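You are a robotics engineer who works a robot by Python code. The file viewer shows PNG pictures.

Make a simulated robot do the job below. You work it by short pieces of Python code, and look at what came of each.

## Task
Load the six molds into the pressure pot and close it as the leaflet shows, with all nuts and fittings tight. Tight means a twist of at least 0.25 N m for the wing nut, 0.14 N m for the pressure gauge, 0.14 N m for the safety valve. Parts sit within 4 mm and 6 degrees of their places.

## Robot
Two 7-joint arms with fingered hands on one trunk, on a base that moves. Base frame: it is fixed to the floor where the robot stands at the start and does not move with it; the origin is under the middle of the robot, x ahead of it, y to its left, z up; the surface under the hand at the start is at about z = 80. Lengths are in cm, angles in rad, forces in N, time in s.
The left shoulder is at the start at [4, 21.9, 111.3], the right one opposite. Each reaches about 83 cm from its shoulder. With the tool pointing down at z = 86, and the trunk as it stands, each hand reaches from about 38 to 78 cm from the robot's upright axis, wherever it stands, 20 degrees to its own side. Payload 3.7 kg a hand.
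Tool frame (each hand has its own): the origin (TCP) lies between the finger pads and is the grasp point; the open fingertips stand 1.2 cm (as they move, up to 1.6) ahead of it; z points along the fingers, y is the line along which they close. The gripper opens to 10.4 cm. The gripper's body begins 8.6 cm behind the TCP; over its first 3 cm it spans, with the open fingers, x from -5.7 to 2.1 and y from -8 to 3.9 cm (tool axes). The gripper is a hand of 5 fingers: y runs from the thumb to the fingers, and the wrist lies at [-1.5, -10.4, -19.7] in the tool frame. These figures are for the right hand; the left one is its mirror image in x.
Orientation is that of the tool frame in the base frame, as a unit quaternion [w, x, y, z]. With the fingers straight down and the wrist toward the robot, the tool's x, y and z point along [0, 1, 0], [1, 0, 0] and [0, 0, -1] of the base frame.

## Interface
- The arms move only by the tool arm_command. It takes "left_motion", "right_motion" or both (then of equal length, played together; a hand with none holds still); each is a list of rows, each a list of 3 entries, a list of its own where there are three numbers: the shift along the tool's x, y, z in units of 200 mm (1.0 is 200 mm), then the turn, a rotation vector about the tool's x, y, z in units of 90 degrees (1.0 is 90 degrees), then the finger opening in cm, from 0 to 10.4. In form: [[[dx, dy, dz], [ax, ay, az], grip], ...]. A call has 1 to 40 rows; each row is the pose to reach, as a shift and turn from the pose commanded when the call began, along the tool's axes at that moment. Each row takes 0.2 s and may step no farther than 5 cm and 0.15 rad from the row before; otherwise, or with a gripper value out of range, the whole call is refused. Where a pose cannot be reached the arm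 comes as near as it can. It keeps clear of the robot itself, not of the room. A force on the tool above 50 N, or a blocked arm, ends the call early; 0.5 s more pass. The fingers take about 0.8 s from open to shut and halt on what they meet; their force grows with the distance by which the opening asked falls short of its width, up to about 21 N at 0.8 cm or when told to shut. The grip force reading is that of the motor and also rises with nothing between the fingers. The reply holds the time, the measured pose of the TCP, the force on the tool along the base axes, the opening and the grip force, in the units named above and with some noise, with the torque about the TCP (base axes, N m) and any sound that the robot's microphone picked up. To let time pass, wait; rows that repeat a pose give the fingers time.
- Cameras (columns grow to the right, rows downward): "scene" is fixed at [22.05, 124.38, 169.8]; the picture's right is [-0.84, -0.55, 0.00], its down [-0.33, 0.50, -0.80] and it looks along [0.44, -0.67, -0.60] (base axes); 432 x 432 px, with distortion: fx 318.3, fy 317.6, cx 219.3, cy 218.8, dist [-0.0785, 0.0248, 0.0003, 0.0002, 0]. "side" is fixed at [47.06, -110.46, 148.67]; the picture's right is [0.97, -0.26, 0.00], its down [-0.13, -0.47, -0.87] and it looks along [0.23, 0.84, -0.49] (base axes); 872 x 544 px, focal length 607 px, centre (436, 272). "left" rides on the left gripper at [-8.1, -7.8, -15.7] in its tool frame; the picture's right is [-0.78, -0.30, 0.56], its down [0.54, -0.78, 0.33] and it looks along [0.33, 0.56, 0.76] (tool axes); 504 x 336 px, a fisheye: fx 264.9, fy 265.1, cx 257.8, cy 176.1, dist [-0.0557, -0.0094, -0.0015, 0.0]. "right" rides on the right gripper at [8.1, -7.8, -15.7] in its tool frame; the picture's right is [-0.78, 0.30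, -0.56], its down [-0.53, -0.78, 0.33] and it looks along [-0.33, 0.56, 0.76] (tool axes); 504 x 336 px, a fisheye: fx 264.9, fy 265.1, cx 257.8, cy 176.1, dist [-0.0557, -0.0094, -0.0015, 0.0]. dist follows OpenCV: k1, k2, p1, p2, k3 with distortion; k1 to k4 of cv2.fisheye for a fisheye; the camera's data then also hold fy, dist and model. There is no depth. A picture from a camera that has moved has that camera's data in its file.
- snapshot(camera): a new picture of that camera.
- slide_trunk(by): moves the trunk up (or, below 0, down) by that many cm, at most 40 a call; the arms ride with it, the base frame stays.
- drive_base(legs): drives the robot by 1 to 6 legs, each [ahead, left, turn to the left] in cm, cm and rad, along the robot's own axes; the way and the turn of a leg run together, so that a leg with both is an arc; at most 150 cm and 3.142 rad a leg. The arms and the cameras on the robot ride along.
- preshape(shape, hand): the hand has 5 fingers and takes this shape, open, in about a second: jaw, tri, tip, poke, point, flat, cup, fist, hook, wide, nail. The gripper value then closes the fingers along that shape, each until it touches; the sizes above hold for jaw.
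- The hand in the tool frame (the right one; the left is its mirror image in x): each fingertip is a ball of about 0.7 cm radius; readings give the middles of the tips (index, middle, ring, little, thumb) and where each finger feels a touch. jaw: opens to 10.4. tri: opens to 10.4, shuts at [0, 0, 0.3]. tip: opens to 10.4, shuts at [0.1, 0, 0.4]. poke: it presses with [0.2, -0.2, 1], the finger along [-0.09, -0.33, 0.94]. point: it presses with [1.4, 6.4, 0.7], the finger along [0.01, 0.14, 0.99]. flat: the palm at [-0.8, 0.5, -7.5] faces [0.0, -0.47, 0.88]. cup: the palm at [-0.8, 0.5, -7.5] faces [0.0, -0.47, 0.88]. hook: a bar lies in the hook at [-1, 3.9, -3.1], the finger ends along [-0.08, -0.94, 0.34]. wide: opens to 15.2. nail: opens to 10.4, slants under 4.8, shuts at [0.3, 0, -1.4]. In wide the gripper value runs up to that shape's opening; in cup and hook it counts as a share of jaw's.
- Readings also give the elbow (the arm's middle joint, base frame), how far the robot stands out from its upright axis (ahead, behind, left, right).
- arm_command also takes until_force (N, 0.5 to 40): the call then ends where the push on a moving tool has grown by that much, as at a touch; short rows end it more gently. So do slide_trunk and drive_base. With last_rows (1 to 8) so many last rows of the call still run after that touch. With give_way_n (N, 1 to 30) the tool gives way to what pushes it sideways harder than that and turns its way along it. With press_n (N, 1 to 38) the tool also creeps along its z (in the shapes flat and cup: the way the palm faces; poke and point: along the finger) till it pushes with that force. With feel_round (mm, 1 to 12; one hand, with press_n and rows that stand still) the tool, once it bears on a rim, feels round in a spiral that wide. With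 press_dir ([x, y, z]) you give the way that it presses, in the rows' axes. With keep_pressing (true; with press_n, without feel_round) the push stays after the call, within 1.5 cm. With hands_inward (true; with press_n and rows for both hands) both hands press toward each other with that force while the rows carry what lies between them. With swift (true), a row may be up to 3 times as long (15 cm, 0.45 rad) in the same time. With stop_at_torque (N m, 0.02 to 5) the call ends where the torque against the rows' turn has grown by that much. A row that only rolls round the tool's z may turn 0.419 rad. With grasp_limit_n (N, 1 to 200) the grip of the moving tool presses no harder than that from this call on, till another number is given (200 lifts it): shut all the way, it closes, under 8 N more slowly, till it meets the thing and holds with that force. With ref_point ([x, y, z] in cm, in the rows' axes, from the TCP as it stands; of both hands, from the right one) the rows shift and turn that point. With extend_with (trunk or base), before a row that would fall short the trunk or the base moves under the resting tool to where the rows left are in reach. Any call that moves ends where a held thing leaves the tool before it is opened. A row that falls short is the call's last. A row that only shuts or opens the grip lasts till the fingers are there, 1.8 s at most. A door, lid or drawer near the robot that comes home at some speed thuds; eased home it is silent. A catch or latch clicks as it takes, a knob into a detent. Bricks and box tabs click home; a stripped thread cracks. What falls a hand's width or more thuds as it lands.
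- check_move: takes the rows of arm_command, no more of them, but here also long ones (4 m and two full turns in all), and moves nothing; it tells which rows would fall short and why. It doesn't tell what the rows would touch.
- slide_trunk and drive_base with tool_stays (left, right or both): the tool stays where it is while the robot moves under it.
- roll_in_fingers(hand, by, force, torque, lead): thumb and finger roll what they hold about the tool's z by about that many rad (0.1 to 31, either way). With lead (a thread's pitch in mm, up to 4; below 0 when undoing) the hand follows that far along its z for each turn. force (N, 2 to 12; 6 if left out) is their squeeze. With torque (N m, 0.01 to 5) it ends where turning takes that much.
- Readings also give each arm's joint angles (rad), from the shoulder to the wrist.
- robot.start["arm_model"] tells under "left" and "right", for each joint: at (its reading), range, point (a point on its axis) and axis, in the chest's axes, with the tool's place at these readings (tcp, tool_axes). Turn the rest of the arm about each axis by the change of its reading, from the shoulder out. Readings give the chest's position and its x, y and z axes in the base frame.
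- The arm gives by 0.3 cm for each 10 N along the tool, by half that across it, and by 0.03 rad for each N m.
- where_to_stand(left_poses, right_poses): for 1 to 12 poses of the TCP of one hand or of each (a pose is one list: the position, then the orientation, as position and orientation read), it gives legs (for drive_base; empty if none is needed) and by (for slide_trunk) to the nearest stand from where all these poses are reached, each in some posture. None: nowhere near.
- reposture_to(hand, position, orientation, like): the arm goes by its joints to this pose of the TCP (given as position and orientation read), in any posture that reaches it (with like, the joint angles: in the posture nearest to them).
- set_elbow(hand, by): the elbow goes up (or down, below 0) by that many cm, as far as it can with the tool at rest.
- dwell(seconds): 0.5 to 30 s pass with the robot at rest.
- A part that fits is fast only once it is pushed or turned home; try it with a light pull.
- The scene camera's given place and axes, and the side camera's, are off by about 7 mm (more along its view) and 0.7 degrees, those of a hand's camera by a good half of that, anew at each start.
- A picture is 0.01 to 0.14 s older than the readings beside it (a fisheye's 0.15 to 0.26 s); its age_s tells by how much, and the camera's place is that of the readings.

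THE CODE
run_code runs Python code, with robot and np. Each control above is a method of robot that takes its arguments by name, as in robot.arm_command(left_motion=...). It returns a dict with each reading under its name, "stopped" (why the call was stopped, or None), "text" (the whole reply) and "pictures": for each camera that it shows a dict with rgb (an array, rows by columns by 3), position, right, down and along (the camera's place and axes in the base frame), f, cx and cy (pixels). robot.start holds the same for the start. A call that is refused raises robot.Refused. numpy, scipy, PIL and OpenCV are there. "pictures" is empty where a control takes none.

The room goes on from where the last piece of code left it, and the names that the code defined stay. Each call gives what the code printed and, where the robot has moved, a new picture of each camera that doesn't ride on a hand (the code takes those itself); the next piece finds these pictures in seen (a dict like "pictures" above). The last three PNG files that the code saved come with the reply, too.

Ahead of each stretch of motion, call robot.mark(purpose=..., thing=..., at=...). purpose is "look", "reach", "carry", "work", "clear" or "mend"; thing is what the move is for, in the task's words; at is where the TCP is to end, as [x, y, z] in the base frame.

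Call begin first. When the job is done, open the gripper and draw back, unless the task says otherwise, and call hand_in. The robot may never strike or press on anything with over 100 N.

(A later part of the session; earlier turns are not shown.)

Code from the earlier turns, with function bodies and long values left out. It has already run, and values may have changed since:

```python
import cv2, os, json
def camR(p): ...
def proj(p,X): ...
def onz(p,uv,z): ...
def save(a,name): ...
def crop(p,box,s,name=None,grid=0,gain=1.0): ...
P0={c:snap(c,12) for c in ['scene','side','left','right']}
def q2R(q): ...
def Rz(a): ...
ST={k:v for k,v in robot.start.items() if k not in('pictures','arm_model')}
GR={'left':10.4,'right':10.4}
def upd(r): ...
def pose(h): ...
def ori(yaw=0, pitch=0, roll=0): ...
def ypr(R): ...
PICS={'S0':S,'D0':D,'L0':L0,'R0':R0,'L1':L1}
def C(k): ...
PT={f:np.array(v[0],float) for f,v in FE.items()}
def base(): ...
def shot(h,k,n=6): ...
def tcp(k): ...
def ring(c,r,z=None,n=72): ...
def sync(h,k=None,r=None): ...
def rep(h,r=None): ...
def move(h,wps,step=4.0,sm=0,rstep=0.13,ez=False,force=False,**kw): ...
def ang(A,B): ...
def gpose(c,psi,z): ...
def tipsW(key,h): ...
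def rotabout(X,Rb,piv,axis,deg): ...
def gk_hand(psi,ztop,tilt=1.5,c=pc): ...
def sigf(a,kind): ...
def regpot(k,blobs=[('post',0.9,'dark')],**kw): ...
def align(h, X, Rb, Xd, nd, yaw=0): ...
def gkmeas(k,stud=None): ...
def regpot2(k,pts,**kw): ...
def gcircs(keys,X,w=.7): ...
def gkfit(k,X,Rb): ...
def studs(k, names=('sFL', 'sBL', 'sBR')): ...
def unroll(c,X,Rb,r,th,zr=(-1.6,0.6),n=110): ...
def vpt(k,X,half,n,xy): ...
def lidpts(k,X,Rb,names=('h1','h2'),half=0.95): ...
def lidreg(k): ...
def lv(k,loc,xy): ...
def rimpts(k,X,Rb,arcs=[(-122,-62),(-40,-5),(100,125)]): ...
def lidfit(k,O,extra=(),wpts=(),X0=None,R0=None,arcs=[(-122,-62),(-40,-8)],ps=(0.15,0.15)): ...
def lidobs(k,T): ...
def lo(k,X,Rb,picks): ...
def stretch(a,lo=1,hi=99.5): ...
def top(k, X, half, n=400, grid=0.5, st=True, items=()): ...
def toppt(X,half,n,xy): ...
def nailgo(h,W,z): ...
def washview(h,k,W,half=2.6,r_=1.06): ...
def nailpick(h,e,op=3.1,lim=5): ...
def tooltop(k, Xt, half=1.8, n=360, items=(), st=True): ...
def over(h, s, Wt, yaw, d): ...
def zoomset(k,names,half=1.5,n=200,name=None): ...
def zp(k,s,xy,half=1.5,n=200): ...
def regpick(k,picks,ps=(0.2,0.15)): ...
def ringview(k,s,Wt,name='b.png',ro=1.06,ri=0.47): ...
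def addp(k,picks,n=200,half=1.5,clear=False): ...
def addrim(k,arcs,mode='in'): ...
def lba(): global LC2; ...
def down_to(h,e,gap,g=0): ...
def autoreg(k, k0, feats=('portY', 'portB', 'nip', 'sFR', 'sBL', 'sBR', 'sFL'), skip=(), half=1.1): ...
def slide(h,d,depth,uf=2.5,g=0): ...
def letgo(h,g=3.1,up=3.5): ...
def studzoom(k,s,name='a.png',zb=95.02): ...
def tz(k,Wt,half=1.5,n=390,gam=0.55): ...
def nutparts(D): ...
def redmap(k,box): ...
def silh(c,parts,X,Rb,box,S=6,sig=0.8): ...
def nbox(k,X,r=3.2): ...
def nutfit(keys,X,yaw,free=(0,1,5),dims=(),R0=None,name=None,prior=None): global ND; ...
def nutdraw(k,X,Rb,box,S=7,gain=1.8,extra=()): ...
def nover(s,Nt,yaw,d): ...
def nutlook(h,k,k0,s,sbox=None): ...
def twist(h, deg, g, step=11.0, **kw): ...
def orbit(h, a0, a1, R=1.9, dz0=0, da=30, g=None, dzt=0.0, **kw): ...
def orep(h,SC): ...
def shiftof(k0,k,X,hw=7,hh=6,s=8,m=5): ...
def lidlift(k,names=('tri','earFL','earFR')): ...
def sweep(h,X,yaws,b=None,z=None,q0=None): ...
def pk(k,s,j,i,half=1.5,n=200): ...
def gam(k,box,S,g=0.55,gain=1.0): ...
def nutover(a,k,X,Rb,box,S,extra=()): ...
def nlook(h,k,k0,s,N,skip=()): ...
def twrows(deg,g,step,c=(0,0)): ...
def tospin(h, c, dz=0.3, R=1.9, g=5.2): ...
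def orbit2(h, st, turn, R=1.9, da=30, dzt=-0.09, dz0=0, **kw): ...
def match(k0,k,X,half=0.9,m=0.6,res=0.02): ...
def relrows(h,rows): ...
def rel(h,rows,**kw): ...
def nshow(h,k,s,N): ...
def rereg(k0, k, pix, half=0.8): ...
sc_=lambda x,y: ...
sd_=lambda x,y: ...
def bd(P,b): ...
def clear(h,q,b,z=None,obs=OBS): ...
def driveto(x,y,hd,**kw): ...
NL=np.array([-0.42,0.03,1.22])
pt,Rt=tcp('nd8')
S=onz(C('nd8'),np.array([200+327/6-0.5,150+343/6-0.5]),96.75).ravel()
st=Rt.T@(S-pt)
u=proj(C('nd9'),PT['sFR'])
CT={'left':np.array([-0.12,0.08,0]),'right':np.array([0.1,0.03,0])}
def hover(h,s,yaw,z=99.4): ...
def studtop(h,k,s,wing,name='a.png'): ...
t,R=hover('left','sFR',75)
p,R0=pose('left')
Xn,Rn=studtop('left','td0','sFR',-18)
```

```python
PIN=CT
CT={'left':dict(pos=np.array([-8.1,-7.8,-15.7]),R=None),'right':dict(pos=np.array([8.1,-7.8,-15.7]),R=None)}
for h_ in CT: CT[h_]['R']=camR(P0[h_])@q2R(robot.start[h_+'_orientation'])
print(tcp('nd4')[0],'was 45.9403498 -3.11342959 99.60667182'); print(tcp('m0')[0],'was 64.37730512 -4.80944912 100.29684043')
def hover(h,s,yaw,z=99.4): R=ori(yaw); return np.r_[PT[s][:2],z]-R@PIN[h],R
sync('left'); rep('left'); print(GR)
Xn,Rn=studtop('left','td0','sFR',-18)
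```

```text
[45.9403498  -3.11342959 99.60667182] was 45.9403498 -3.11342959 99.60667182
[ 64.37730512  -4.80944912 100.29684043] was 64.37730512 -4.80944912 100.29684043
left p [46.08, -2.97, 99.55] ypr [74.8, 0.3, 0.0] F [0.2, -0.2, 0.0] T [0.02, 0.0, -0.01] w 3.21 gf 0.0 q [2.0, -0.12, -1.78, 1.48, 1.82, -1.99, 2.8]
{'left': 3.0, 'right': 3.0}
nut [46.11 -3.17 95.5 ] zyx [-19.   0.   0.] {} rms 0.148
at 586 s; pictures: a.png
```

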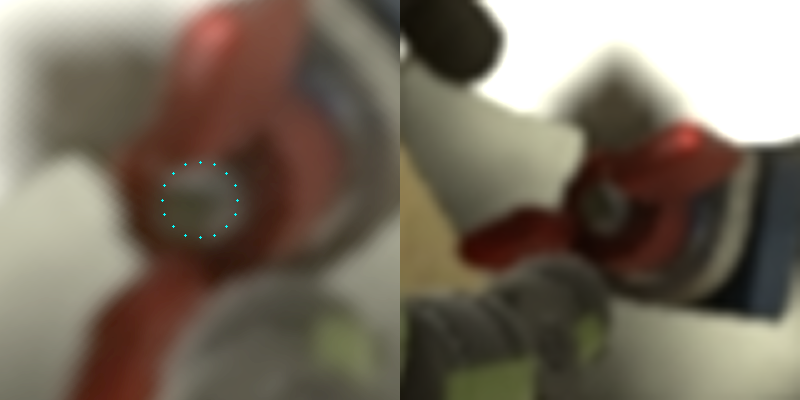

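```python
def pinch(h,k,S,z=96.68,lim=14):
    pt,Rt=tcp(k); e=np.r_[S[:2],0]-(pt+Rt@PIN[h]); e[2]=0; D=(pt[2]+pose(h)[0][2])/2-z; print('trim',e.round(2),'down',round(D,2))
    r=rel(h,[([e[0]*.8,e[1]*.8,-D*.25],0,3.0),([e[0],e[1],-D*.5],0,3.0),([e[0],e[1],-D*.7],0,3.0),([e[0],e[1],-D*.87],0,3.0),([e[0],e[1],-D],0,3.0),([e[0],e[1],-D],0,3.0)],until_force=4)
    assert not r['stopped']
    r=rel(h,[([0,0,0],0,0.6)]*2,grasp_limit_n=lim); return r
def tight(h,deg,T,step=6):
    c=PIN[h]*[1,0,0]
    assert 'every row' in robot.check_move(**{h+'_motion':twrows(deg,0.6,8,c)})['text']
    r=twist(h,deg,0.6,step=step,ref_point=c.tolist(),stop_at_torque=T); print(r['stopped']); return r
r=pinch('left','td0',np.array([46.14,-3.13]))
robot.mark(purpose='work',thing='wing nut',at=pose('left')[0].tolist())
r=tight('left',135,0.33)
print(r['text'][:300])
shot('left','td1',8); shot('side','td1s',12)
Xn,Rn,_=nutfit(['td1'],np.r_[PT['sFR'][:2],95.5],ypr(pose('left')[1])[0]-45,free=(0,1,5))
crop(PICS['td1'],(210,170,320,270),7,'a.png',gain=1.6); crop(PICS['td1s'],(255,180,405,275),7,'b.png',gain=1.3)
```

```text
trim [-0.08 -0.21  0.  ] down 2.87
left p [45.93, -3.34, 96.71] ypr [74.7, 0.2, 0.0] F [-0.3, -0.2, 1.3] T [-0.02, 0.05, 0.0] w 3.21 gf 0.1 q [1.91, -0.13, -1.77, 1.49, 1.75, -1.99, 2.84]
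left p [46.29, -3.2, 97.38] ypr [75.2, 0.3, -0.5] F [6.4, 2.6, 25.0] T [0.34, -0.74, 0.01] w 1.09 gf 13.9 q [1.92, -0.13, -1.76, 1.48, 1.75, -2.0, 2.83]
      {'left_mean force': [-0.48, 1.8, 6.02], 'left_touch': [[-0.14, 0.05, 0.45], None, None, None, [0.29, -0.26, 0.53]]}
left p [46.41, -3.08, 97.23] ypr [-59.9, 0.2, 0.0] F [0.3, 0.6, 7.7] T [0.06, 0.02, 0.06] w 0.47 gf 2.0 q [1.88, 0.5, -1.73, 2.0, 1.49, -0.88, 0.55]
      {'left_touch': [[-0.05, 0.91, 0.92], None, None, None, [-0.14, -0.97, 0.75]]}
turned 135.1 dz -0.14
None
clock: 594.1
left_position: [46.41, -3.12, 97.22]
left_orientation: [0.001, 0.966, 0.26, 0.001]
left_contact_force: [0.3, 0.6, 7.7]
left_wrist_torque: [0.06, 0.02, 0.06]
left_grip_width: 0.47
left_gripper_force: 2.0
left_shape: tip
left_fingertips: [[-0.1, 0.81, 0.42], [0.77, -0.26, -4.99], [2.47, -
nut [45.92 -3.39 95.5 ] zyx [-79.8   0.    0. ] {} rms 0.265
at 594 s; pictures: scene, side, a.png, b.png
```

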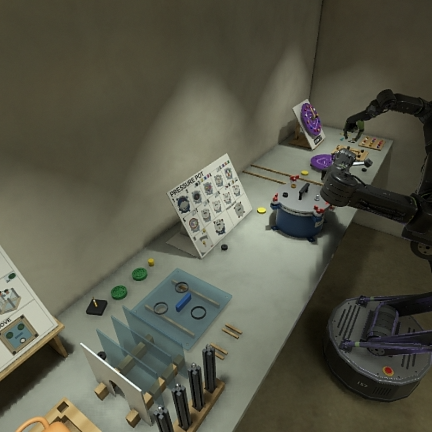

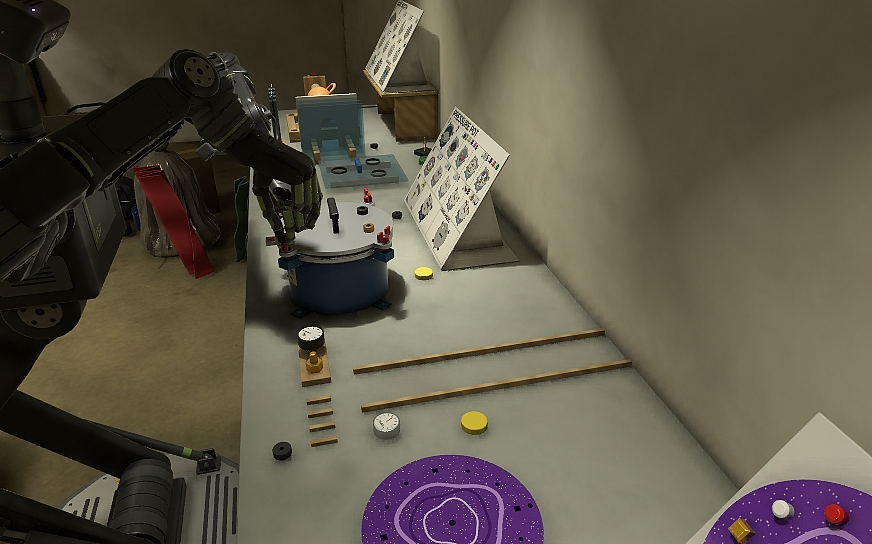

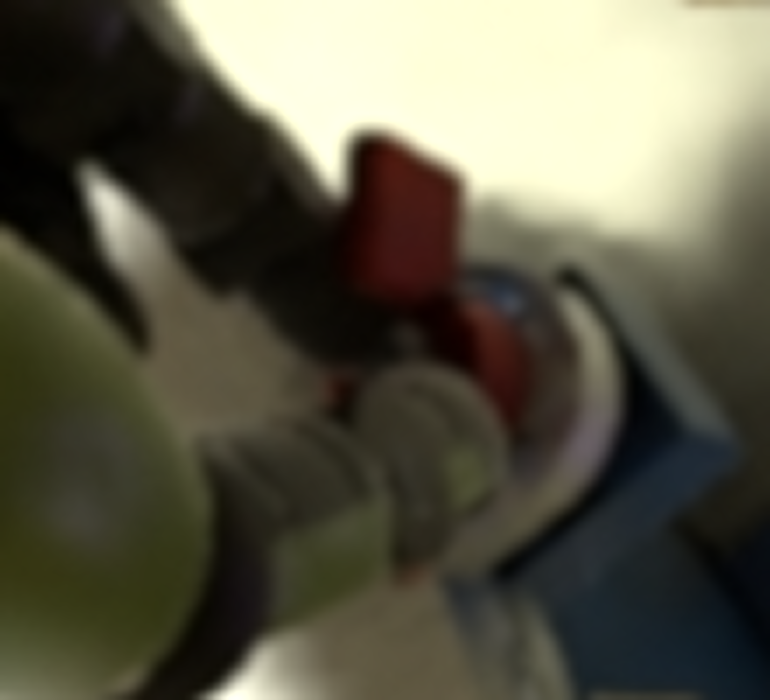

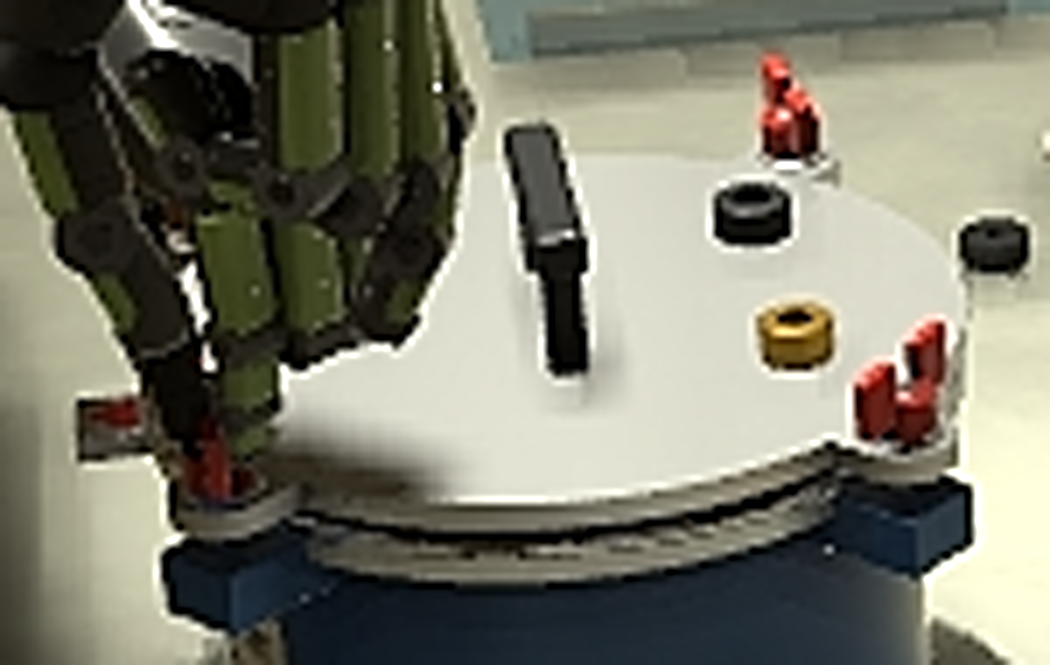

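```python
robot.mark(purpose='mend',thing='wing nut',at=[46.2,-3.3,96.35])
p,R0=pose('left')
print(robot.check_move(left_motion=twrows(55,0.6,8,(0,0)))['text'][:400])
crop(PICS['td1s'],(268,225,308,260),20,'c.png',gain=1.6)
k='td1'; pt,Rt=tcp(k); box=(225,180,315,260); g=gam(k,box,7,0.6,1.3)
ims=[nutover(g,k,np.array([46.1,-3.3,95.5]),Rz(a),box,7) for a in (-70,-85,-100)]
save(np.concatenate(ims,1),'a.png')
```

```text
every row is in reach
left fingertips at the last pose, as now bent (base frame): [[45.8, -4.0, 96.1], [47.1, -3.4, 101.7], [48.7, -3.7, 102.5], [50.0, -4.2, 103.1], [46.3, -2.2, 96.2]]
at 594 s; pictures: scene, side, c.png, a.png
```

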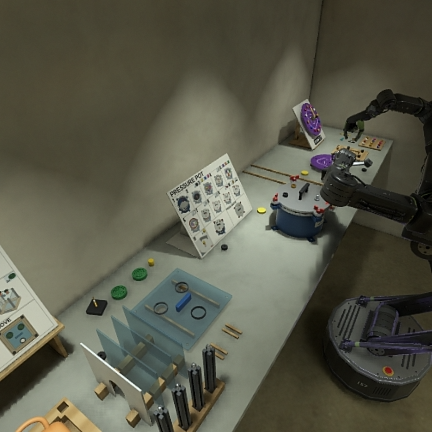

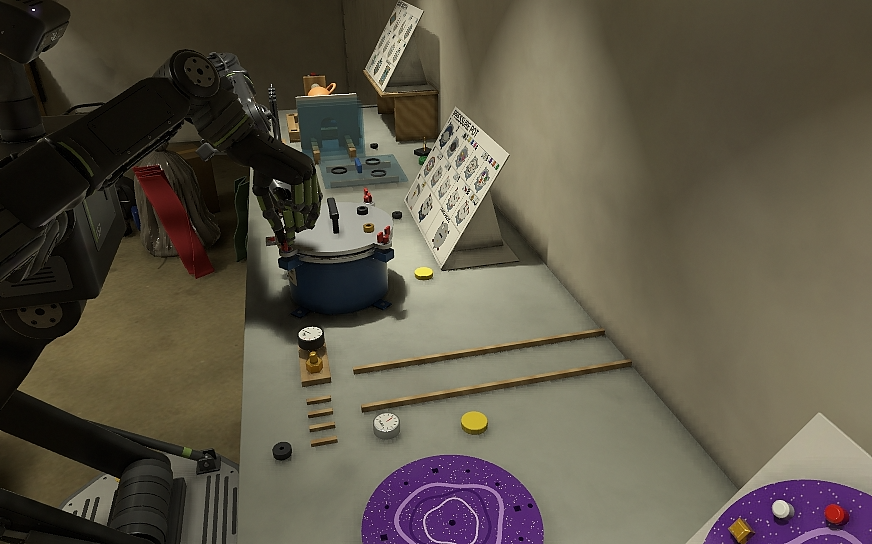

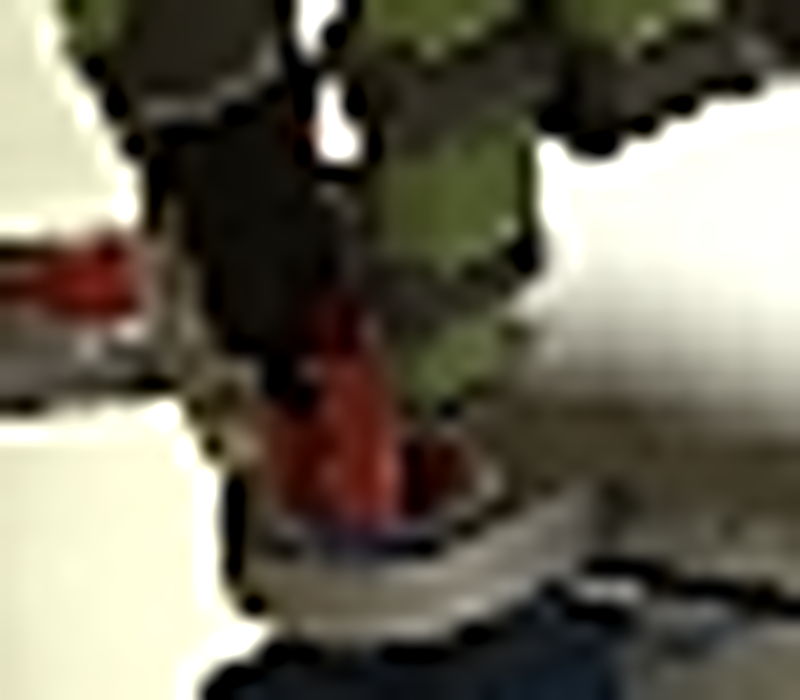

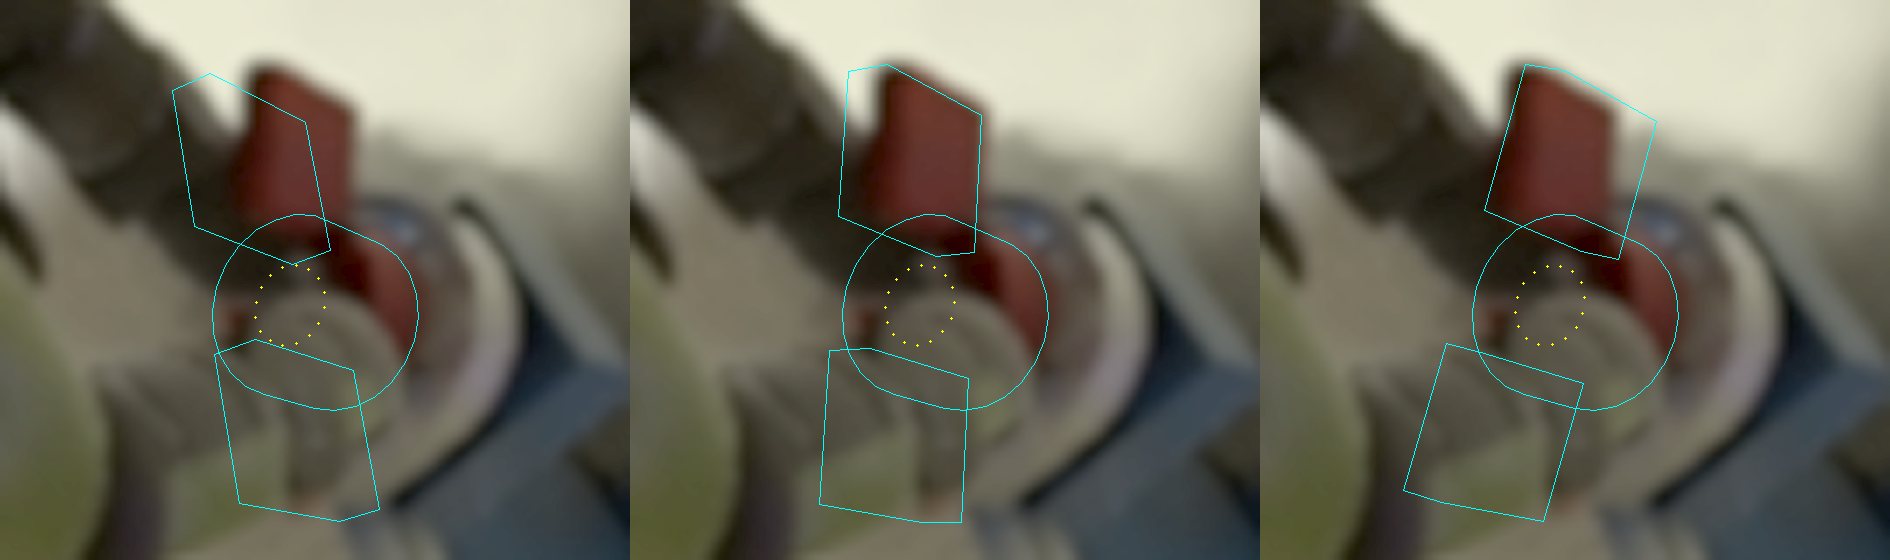

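```python
r=rel('left',[([0,0,0.3],6,2.0),([0,0,0.3],14,3.0),([0,0,0.3],22,3.0),([0,0,0.3],30,3.0),([0,0,0.3],38,3.0),([0,0,0.3],44,3.0),([0,0,0.3],45,3.0),([0,0,0.3],45,3.0)])
Xn,Rn=studtop('left','td2','sFR',-88)
pt,Rt=tcp('td2'); print(pt,ST['left_fingertips'])
```

```text
left p [46.16, -3.36, 96.99] ypr [-15.1, -0.1, -0.0] F [0.1, 0.5, -0.1] T [0.0, 0.06, -0.01] w 3.08 gf 0.0 q [1.98, 0.3, -1.78, 2.08, 1.22, -1.29, 1.62]
nut [46.06 -3.32 95.5 ] zyx [-96.8   0.    0. ] {} rms 0.166
[46.12598965 -3.3621168  97.03338947] [[-0.01, 2.12, 0.37], [0.82, -0.46, -4.72], [2.49, -0.72, -5.56], [3.58, -0.87, -6.22], [-0.01, -2.23, 0.34]]
at 596 s; pictures: scene, side, a.png
```

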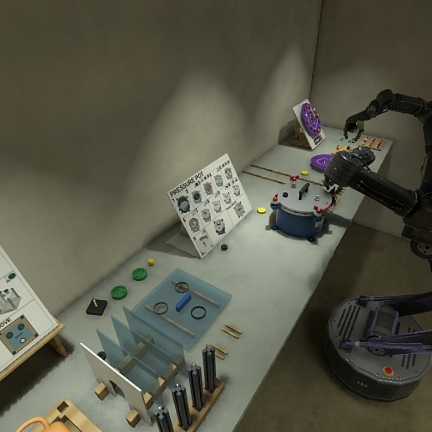

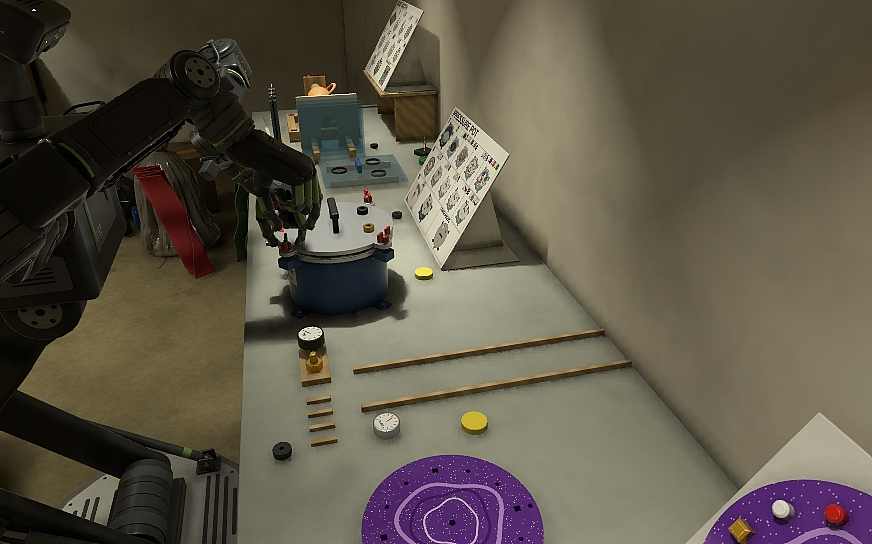

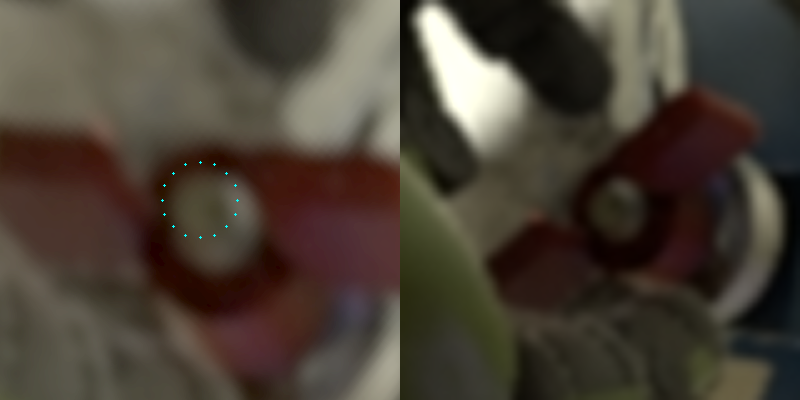

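```python
e=np.array([-0.08,0.16,0]); D=97.01-96.33
r=rel('left',[([e[0],e[1],-D*.4],0,3.0),([e[0],e[1],-D*.7],0,3.0),([e[0],e[1],-D*.9],0,3.0),([e[0],e[1],-D],0,3.0),([e[0],e[1],-D],0,3.0)],until_force=3)
r=rel('left',[([0,0,0],0,0.6)]*2,grasp_limit_n=10); print(ST['left_fingertips'])
shot('left','td3',8); crop(PICS['td3'],(210,170,320,270),7,'a.png',gain=1.6)
```

```text
left p [46.11, -3.2, 96.3] ypr [-15.2, 0.0, -0.0] F [0.1, 0.8, 2.9] T [-0.04, -0.05, 0.0] w 3.15 gf 0.1 q [1.97, 0.3, -1.78, 2.09, 1.19, -1.29, 1.63]
left p [46.2, -3.21, 96.53] ypr [-15.2, 0.1, -0.1] F [1.3, -0.5, 9.8] T [-0.17, -0.05, 0.04] w 0.73 gf 4.0 q [1.97, 0.3, -1.78, 2.08, 1.2, -1.29, 1.62]
      {'left_mean force': [0.93, -0.72, 4.88]}
[[-0.26, 0.91, 0.44], [0.94, -0.16, -5.29], [2.38, -0.69, -6.23], [3.62, -0.87, -6.8], [0.08, -1.15, 0.29]]
at 600 s; pictures: scene, side, a.png
```

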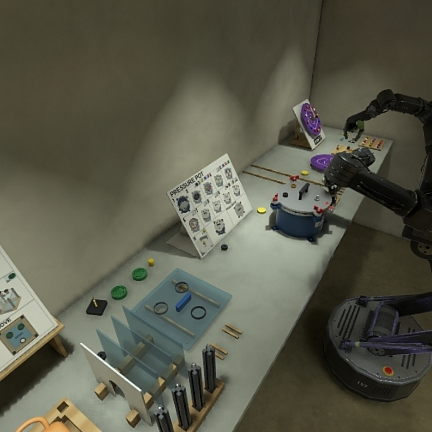

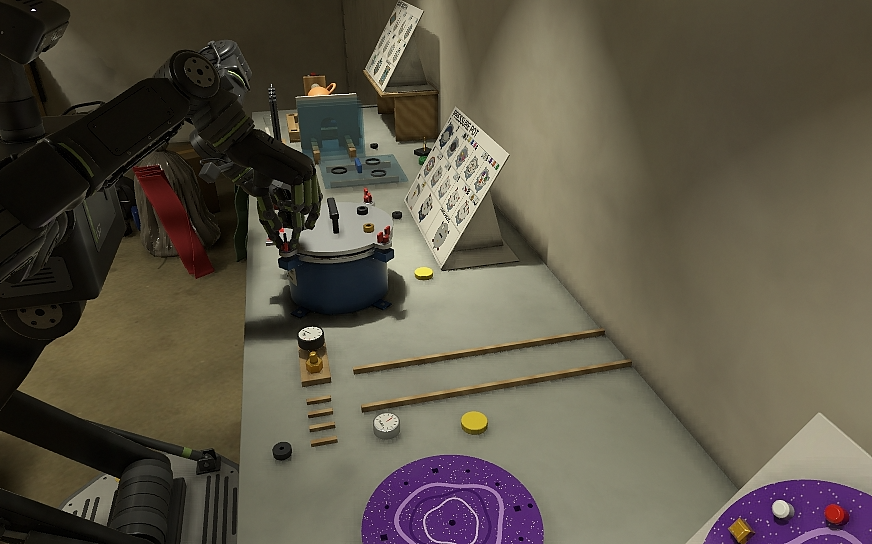

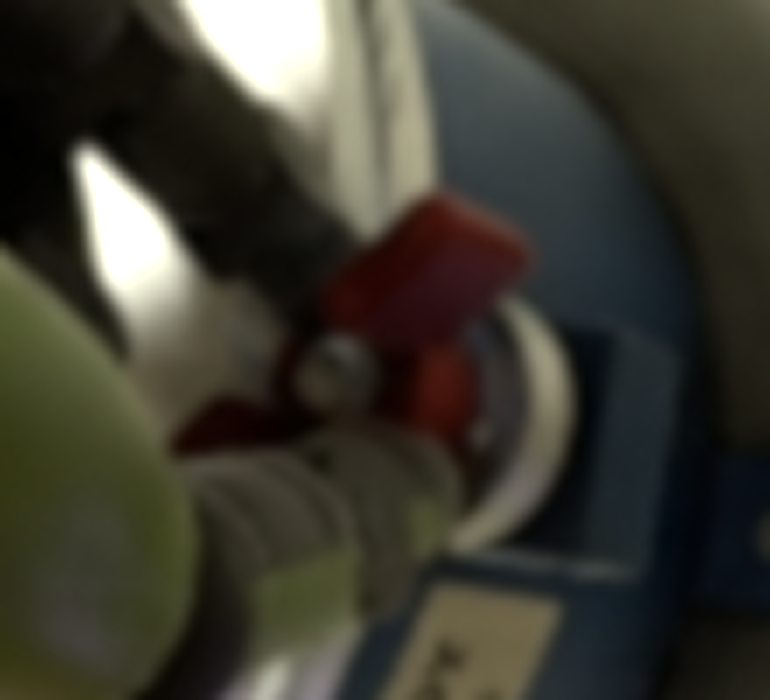

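```python
print(r['text'][:1500])
shot('left','td4',12); shot('side','td4s',12)
box=(225,190,305,265)
def tipsdraw(k,h,box,S):
    a=gam(k,box,S,0.55,1.5); pt,Rt=tcp(k); c=C(k)
    for f in (0,4):
        X=pt+Rt@np.array(PICS[k]['st'][h+'_fingertips'][f]); u=(proj(c,X)-box[:2]+0.5)*S; r_=np.linalg.norm(proj(c,X+0.7*np.array(c['right']))-proj(c,X))*S
        cv2.circle(a,(int(u[0]),int(u[1])),int(r_),(0,255,255),1)
    return a
save(np.concatenate([tipsdraw(k,'left',box,6) for k in ('nd7','td4','td1')],1),'a.png')
save(np.concatenate([gam(k,(268,222,308,260),14,0.6,1.2) for k in ('nd7s','td4s')],1),'b.png')
```

```text
clock: 599.0
left_position: [46.18, -3.26, 96.55]
left_orientation: [0.001, 0.794, 0.608, 0.0]
left_contact_force: [1.3, -0.5, 9.8]
left_mean force: [0.93, -0.72, 4.88]
left_wrist_torque: [-0.17, -0.05, 0.04]
left_grip_width: 0.73
left_gripper_force: 4.0
left_shape: tip
left_fingertips: [[-0.26, 0.91, 0.44], [0.94, -0.16, -5.29], [2.38, -0.69, -6.23], [3.62, -0.87, -6.8], [0.08, -1.15, 0.29]]
left_joint angles: [1.972, 0.304, -1.784, 2.084, 1.197, -1.286, 1.625]
left_elbow: [38.23, 29.62, 123.18]
right_position: [47.71, -28.83, 111.93]
right_orientation: [0.0, 0.763, 0.646, 0.001]
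right_contact_force: [-0.3, -0.8, -0.5]
right_mean force: [0.02, -0.15, -0.01]
right_wrist_torque: [0.0, 0.02, 0.02]
right_grip_width: 2.95
right_gripper_force: 0.0
right_shape: tip
right_fingertips: [[0.09, 2.3, 0.44], [-0.89, -0.37, -4.68], [-2.51, -0.67, -5.6], [-3.74, -0.82, -6.24], [0.04, -2.27, 0.28]]
right_joint angles: [2.559, 1.133, -1.988, 2.07, -1.555, 1.492, -2.101]
right_elbow: [18.87, -49.85, 123.86]
left joints allow a turn about the tool's z of: [4.014, -2.094]
trunk travel left (down, up): [-35.3, 11.9]
robot x, y, heading: [5.65, 0.37, -0.005]
stands out: [46.9, 37.3, 35.7, 57.3]
chest position: [5.92, -0.0, 111.39]
chest axes: [[1.0, -0.0014, -0.001], [0.0014, 1.0, 0.0015], [0.001, -0.0015, 1.0]]
at 600 s; pictures: a.png, b.png
```

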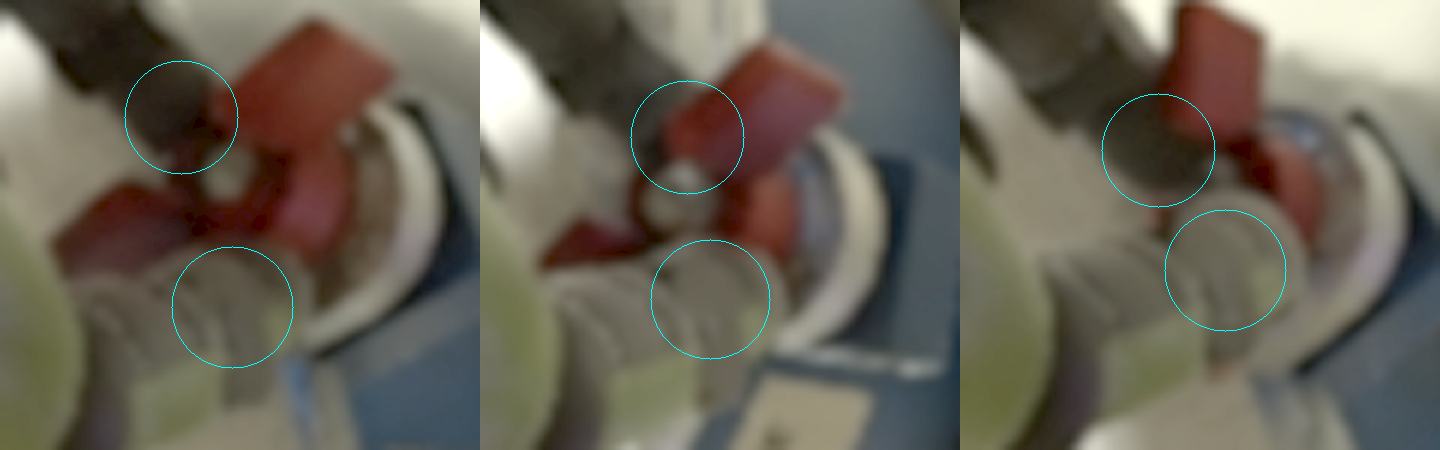

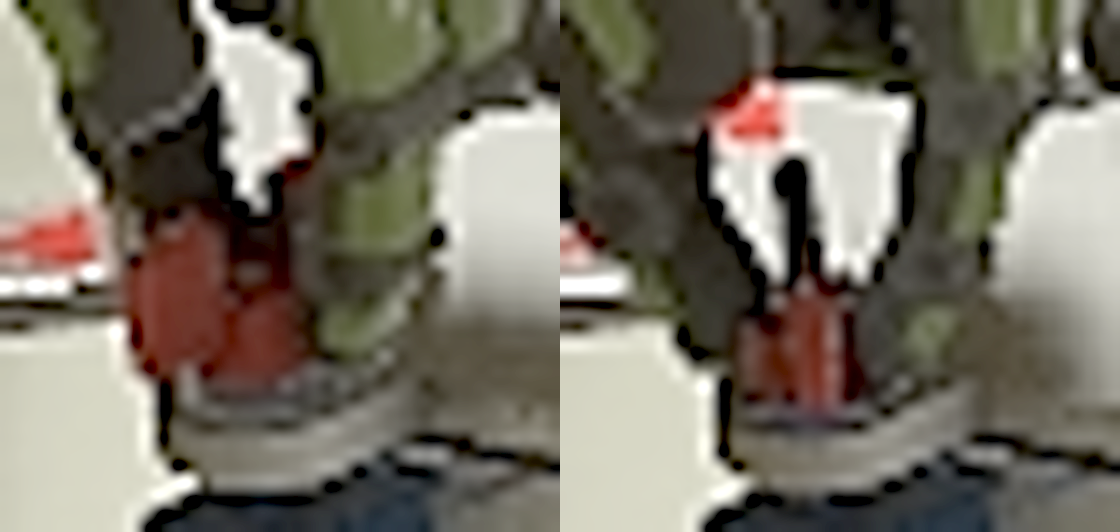

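```python
robot.mark(purpose='work',thing='wing nut',at=pose('left')[0].tolist())
r=rel('left',[([0,0,0.25],0,0.6)]*3); print(ST['left_fingertips'])
r=tight('left',100,0.32)
print(ST['left_fingertips'])
shot('left','td5',8); shot('side','td5s',12)
Xn,Rn,_=nutfit(['td5'],np.r_[PT['sFR'][:2],95.5],ypr(pose('left')[1])[0]-45,free=(0,1,5))
crop(PICS['td5'],(210,170,320,270),7,'a.png',gain=1.6); crop(PICS['td5s'],(255,180,405,275),7,'b.png',gain=1.3)
```

```text
left p [46.32, -3.1, 97.25] ypr [-15.0, 0.5, -0.1] F [2.7, 0.5, 12.0] T [0.09, 0.33, -0.02] w 0.7 gf 5.7 q [1.98, 0.31, -1.78, 2.08, 1.21, -1.29, 1.62]
      {'left_mean force': [0.58, -0.08, 12.03], 'left_touch': [[-0.15, 0.77, 1.0], None, None, None, [-0.01, -0.78, 0.53]]}
[[-0.25, 0.58, 0.31], [0.78, -0.2, -5.85], [2.49, -0.42, -6.52], [3.8, -0.54, -7.05], [-0.1, -0.72, 0.22]]
left p [46.4, -3.44, 97.08] ypr [-113.4, 0.2, -0.4] F [1.6, -0.1, 2.1] T [0.12, 0.16, 0.08] w 0.68 gf 3.4 q [1.64, 0.39, -1.5, 1.59, 2.1, -1.21, -0.83]
     stopped in row 18 (left hand): the torque grew by the amount asked; the commanded pose is now the measured one {'left_touch': [[-0.28, 0.93, 0.6], None, None, None, [-0.34, -1.02, 0.28]]}
turned 98.4 dz -0.17
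stopped in row 18 (left hand): the torque grew by the amount asked; the commanded pose is now the measured one
[[-0.12, 1.02, 0.42], [0.83, -0.3, -5.52], [2.53, -0.69, -6.17], [3.69, -0.76, -6.85], [-0.58, -1.02, 0.24]]
nut [45.07 -4.75 95.5 ] zyx [-102.7    0.     0. ] {} rms 0.193
at 608 s; pictures: scene, side, a.png, b.png
```

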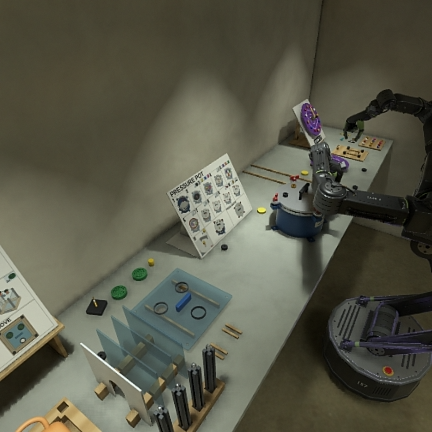

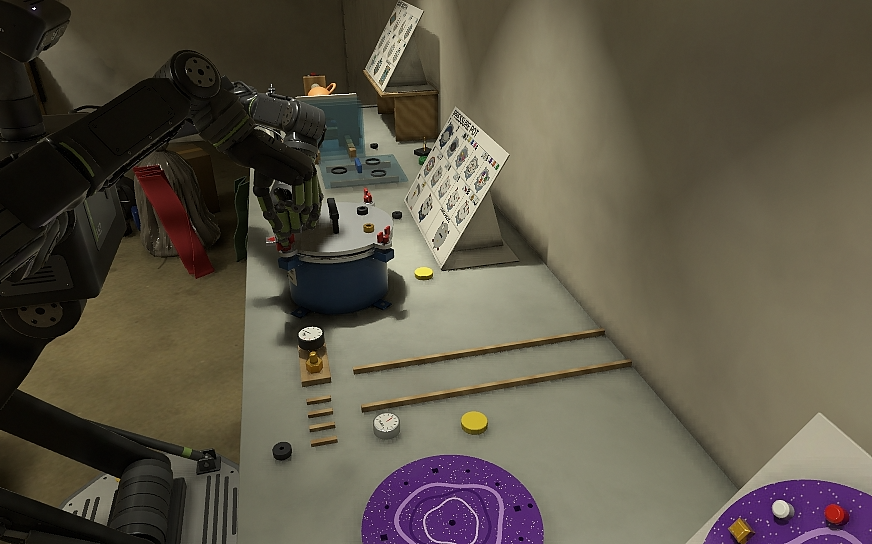

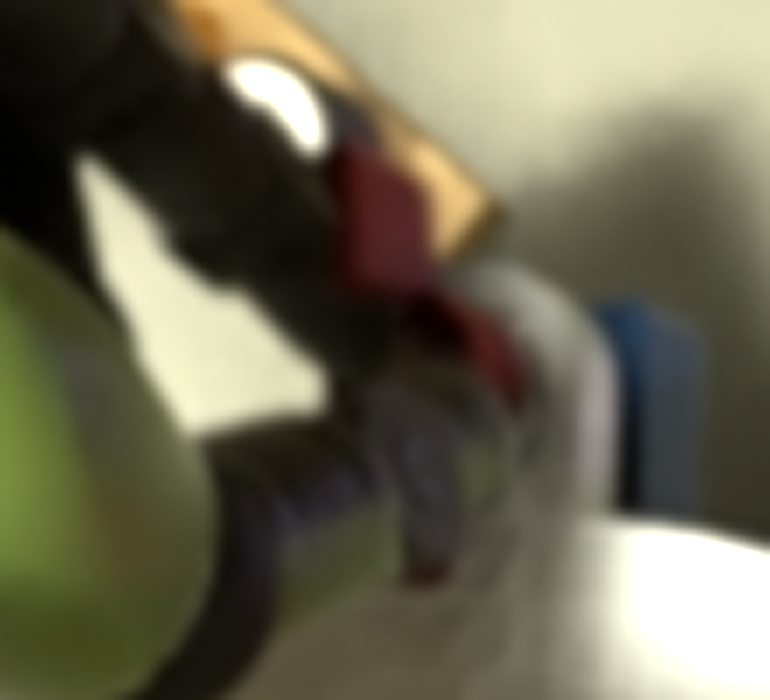

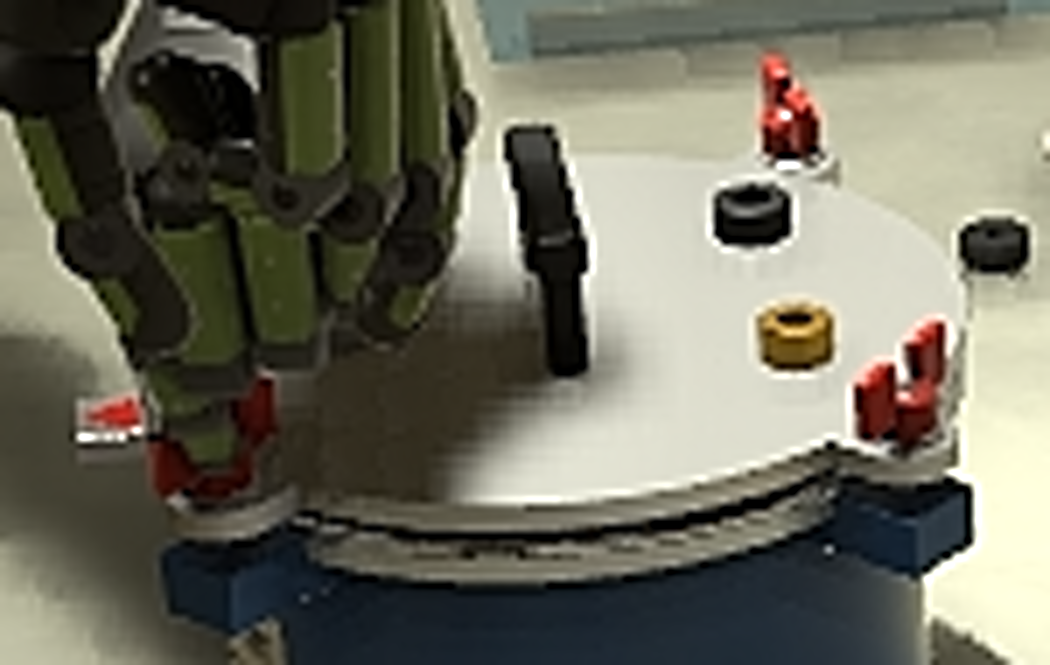

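```python
b=base(); b=[b[0],b[1],0]
sweep('left',np.r_[PT['sBL'][:2],97],[-100,-60,-40,-60,-80,-100,-115,-130,-145],b)
sweep('left',np.r_[PT['sFL'][:2],97],[-40,-60,-80,-100,-115,-130,-145],b)
sweep('left',np.r_[PT['sFL'][:2],97],[-40,0,40,80,100,115,130],b)
sweep('right',np.r_[PT['sFR'][:2],97],[-20,-40,-60,-80,-100,-115,-130,-145],b)
sweep('right',np.r_[PT['sBR'][:2],97],[-20,0,20,40,60,80,100,115,130],b)
sweep('right',np.r_[PT['sFR'][:2],97],[-20,0,20,40,60,80,100,115,130],b)
for k,s,w in (('d1s','sBL',80),('d1s','sFL',-10),('d1s','sBR',55)): nutfit([k,'d0c'] if s!='sBL' else [k],np.r_[PT[s][:2]+[0.1,0],95.33],w,free=(5,))
nutfit(['nd4'],np.r_[PT['sBR'][:2]+[-.05,.12],95.5],55,free=(0,1,5)); nutfit(['nc9'],np.r_[PT['sBL'][:2],95.5],80,free=(0,1,5)); nutfit(['nb10'],np.r_[PT['sFL'][:2],95.5],-10,free=(0,1,5))
```

```text
left [65.0, 15.6, 97.0] base [5.6, 0.4, 0.0] None -100:0.0 -60:0.0 -40:0.0 -60:0.0 -80:0.0 -100:0.0 -115:0.4 -130:2.1 -145:3.5
left [46.5, 14.6, 97.0] base [5.6, 0.4, 0.0] None -40:0.0 -60:0.0 -80:0.0 -100:0.0 -115:0.0 -130:0.0 -145:0.0
left [46.5, 14.6, 97.0] base [5.6, 0.4, 0.0] None -40:0.0 0:0.0 40:0.0 80:0.0 100:0.0 115:0.0 130:2.2
right [46.2, -3.3, 97.0] base [5.6, 0.4, 0.0] None -20:0.0 -40:0.0 -60:0.0 -80:0.0 -100:0.0 -115:0.0 -130:0.0 -145:0.0
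right [64.7, -4.8, 97.0] base [5.6, 0.4, 0.0] None -20:0.0 0:0.0 20:0.0 40:0.0 60:6.4 80:13.6 100:8.2 115:8.8 130:10.5
right [46.2, -3.3, 97.0] base [5.6, 0.4, 0.0] None -20:0.0 0:0.0 20:0.0 40:0.0 60:0.0 80:4.9 100:5.7 115:6.5 130:7.7
nut [65.13 15.61 95.33] zyx [80.  0.  0.] {} rms 0.147
nut [46.62 14.55 95.33] zyx [25.8  0.   0. ] {} rms 0.267
nut [64.77 -4.81 95.33] zyx [51.7  0.   0. ] {} rms 0.246
nut [64.66 -4.66 95.5 ] zyx [49.7  0.   0. ] {} rms 0.085
nut [64.77 15.53 95.5 ] zyx [98.5  0.   0. ] {} rms 0.16
nut [46.4  14.62 95.5 ] zyx [-16.5   0.    0. ] {} rms 0.134
at 608 s; pictures: none, as the robot has not moved
```

```python
robot.mark(purpose='clear',thing='wing nut',at=[46.4,-3.4,100])
r=rel('left',[([0,0,0.15],6,1.8),([0,0,0.8],12,2.2),([0,0,2.0],16,2.2),([0,0,3.2],20,2.2)])
t,R=hover('left','sBL',-25)
robot.mark(purpose='reach',thing='wing nut',at=(t-[0,0,2.5]).tolist())
r=move('left',[([50,1,102.5],ori(-75),2.0),([61,12,102.5],ori(-35),2.0),(t+[0,0,1],R,2.0),(t,R,2.0,1.0)],sm=1,ez=True)
Xn,Rn=studtop('left','tc0','sBL',-90); print(ST['left_fingertips'])
shot('side','tc0s',12); crop(PICS['tc0s'],(255,180,405,275),7,'b.png',gain=1.3)
```

```text
left p [46.25, -3.38, 99.77] ypr [-94.2, 0.2, -0.2] F [0.4, 0.4, 0.4] T [0.0, -0.01, 0.0] w 2.11 gf 0.2 q [1.75, 0.47, -1.55, 1.74, 2.0, -1.04, -0.42]
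left p [65.26, 15.78, 99.45] ypr [-24.9, 0.0, 0.1] F [-0.3, 0.8, 0.8] T [0.0, 0.02, 0.01] w 1.99 gf 0.0 q [1.88, 0.7, -1.79, 1.51, 1.55, -0.96, 0.43]
nut [64.78 15.48 95.5 ] zyx [-80.7   0.    0. ] {} rms 0.181
[[0.01, 1.69, 0.36], [0.87, -0.32, -4.68], [2.46, -0.68, -5.58], [3.62, -0.8, -6.19], [-0.06, -1.76, 0.29]]
at 612 s; pictures: scene, side, a.png, b.png
```

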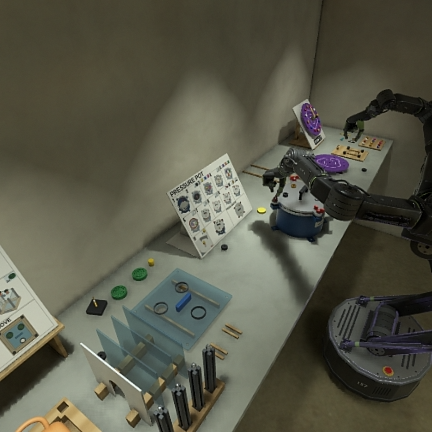

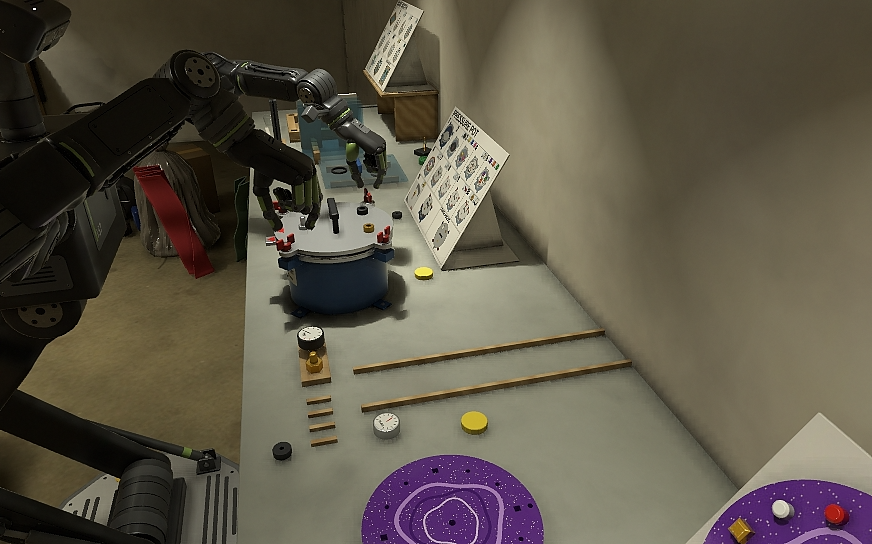

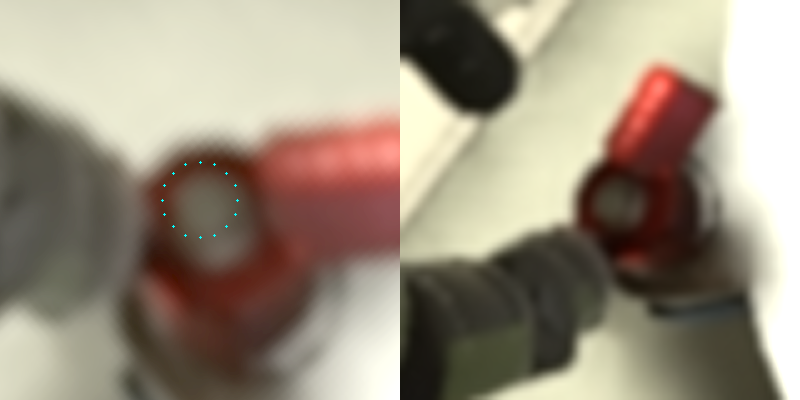

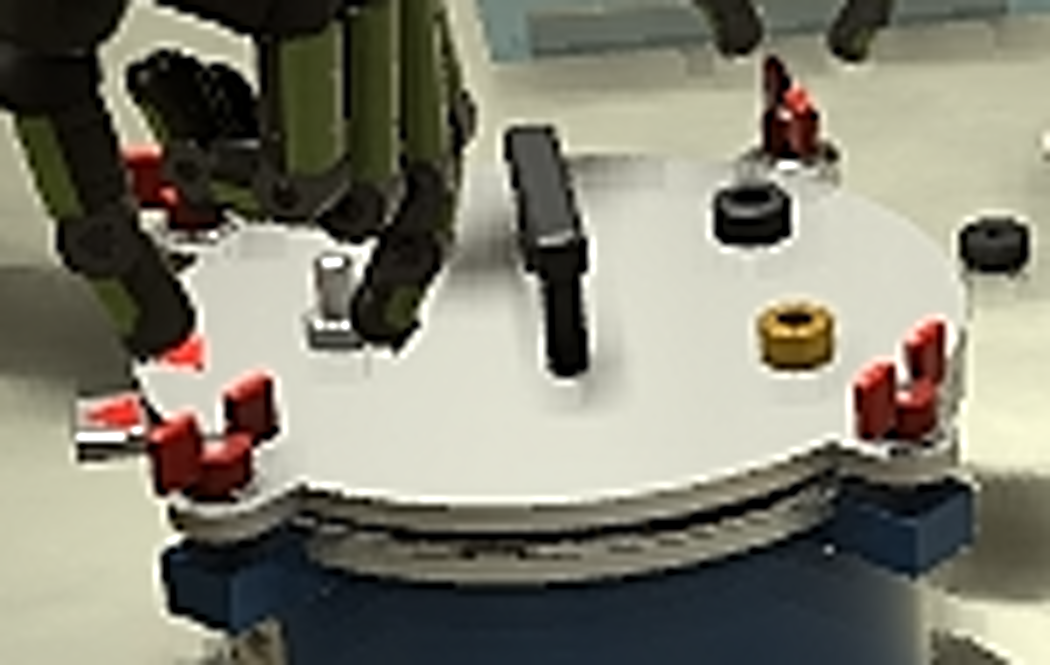

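```python
FK={'left':np.array([-0.03,0.06,0]),'right':np.array([0.05,0.0,0])}
def fork(h,k,S,z=96.85,g=2.0):
    pt,Rt=tcp(k); e=np.r_[S[:2],0]-(pt+Rt@FK[h]); e[2]=0; D=(pt[2]+pose(h)[0][2])/2-z; print('trim',e.round(2),'down',round(D,2))
    r=rel(h,[([e[0]*.8,e[1]*.8,-D*.2],0,g),([e[0],e[1],-D*.45],0,g),([e[0],e[1],-D*.65],0,g),([e[0],e[1],-D*.85],0,g),([e[0],e[1],-D],0,g),([e[0],e[1],-D],0,g)],until_force=4)
    assert not r['stopped']; return r
def ftwist(h,deg,T,g=2.0,step=5,fast=0):
    a=list(np.linspace(0,fast,int(np.ceil(fast/10))+1)[1:])+list(np.linspace(fast,deg,int(np.ceil((deg-fast)/step))+1)[1:])+[deg]
    assert 'every row' in robot.check_move(**{h+'_motion':twrows(deg,g,8)})['text']
    y0=ypr(pose(h)[1])[0]
    r=upd(robot.arm_command(**{h+'_motion':[[[0,0,0],[0,0,x/90],float(g)] for x in a]},**({'stop_at_torque':T} if T else {}))); GR[h]=g; sync(h,r=r); rep(h,r)
    print('turned',round((y0-ypr(pose(h)[1])[0]+180)%360-180,1),'tips',ST[h+'_fingertips'][0],ST[h+'_fingertips'][4]); return r
r=fork('left','tc0',np.array([64.93,15.53]))
robot.mark(purpose='work',thing='wing nut',at=pose('left')[0].tolist())
r=ftwist('left',86,0.34,fast=20)
shot('left','tc1',8); shot('side','tc1s',12)
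save(gam('tc1',(210,170,320,270),7,0.7,1.3),'a.png'); crop(PICS['tc1s'],(255,180,405,275),7,'b.png',gain=1.3)
```

```text
trim [-0.35 -0.18  0.  ] down 2.59
left p [64.89, 15.56, 96.96] ypr [-24.9, -0.1, 0.1] F [-0.6, 0.4, 0.2] T [0.0, 0.01, -0.03] w 1.99 gf 0.1 q [1.85, 0.71, -1.83, 1.55, 1.5, -0.91, 0.48]
left p [65.14, 15.86, 97.33] ypr [-63.4, 0.3, 0.9] F [-0.2, 1.4, 1.2] T [-0.12, 0.14, 0.02] w 2.06 gf 0.0 q [1.71, 0.66, -1.61, 1.23, 2.0, -1.08, -0.61]
     stopped in row 7 (left hand): the torque grew by the amount asked; the commanded pose is now the measured one {'left_touch': [None, None, None, None, [0.08, -1.8, 0.43]]}
turned 38.5 tips [0.01, 1.73, 0.38] [-0.36, -1.92, 0.41]
at 618 s; pictures: scene, side, a.png, b.png
```

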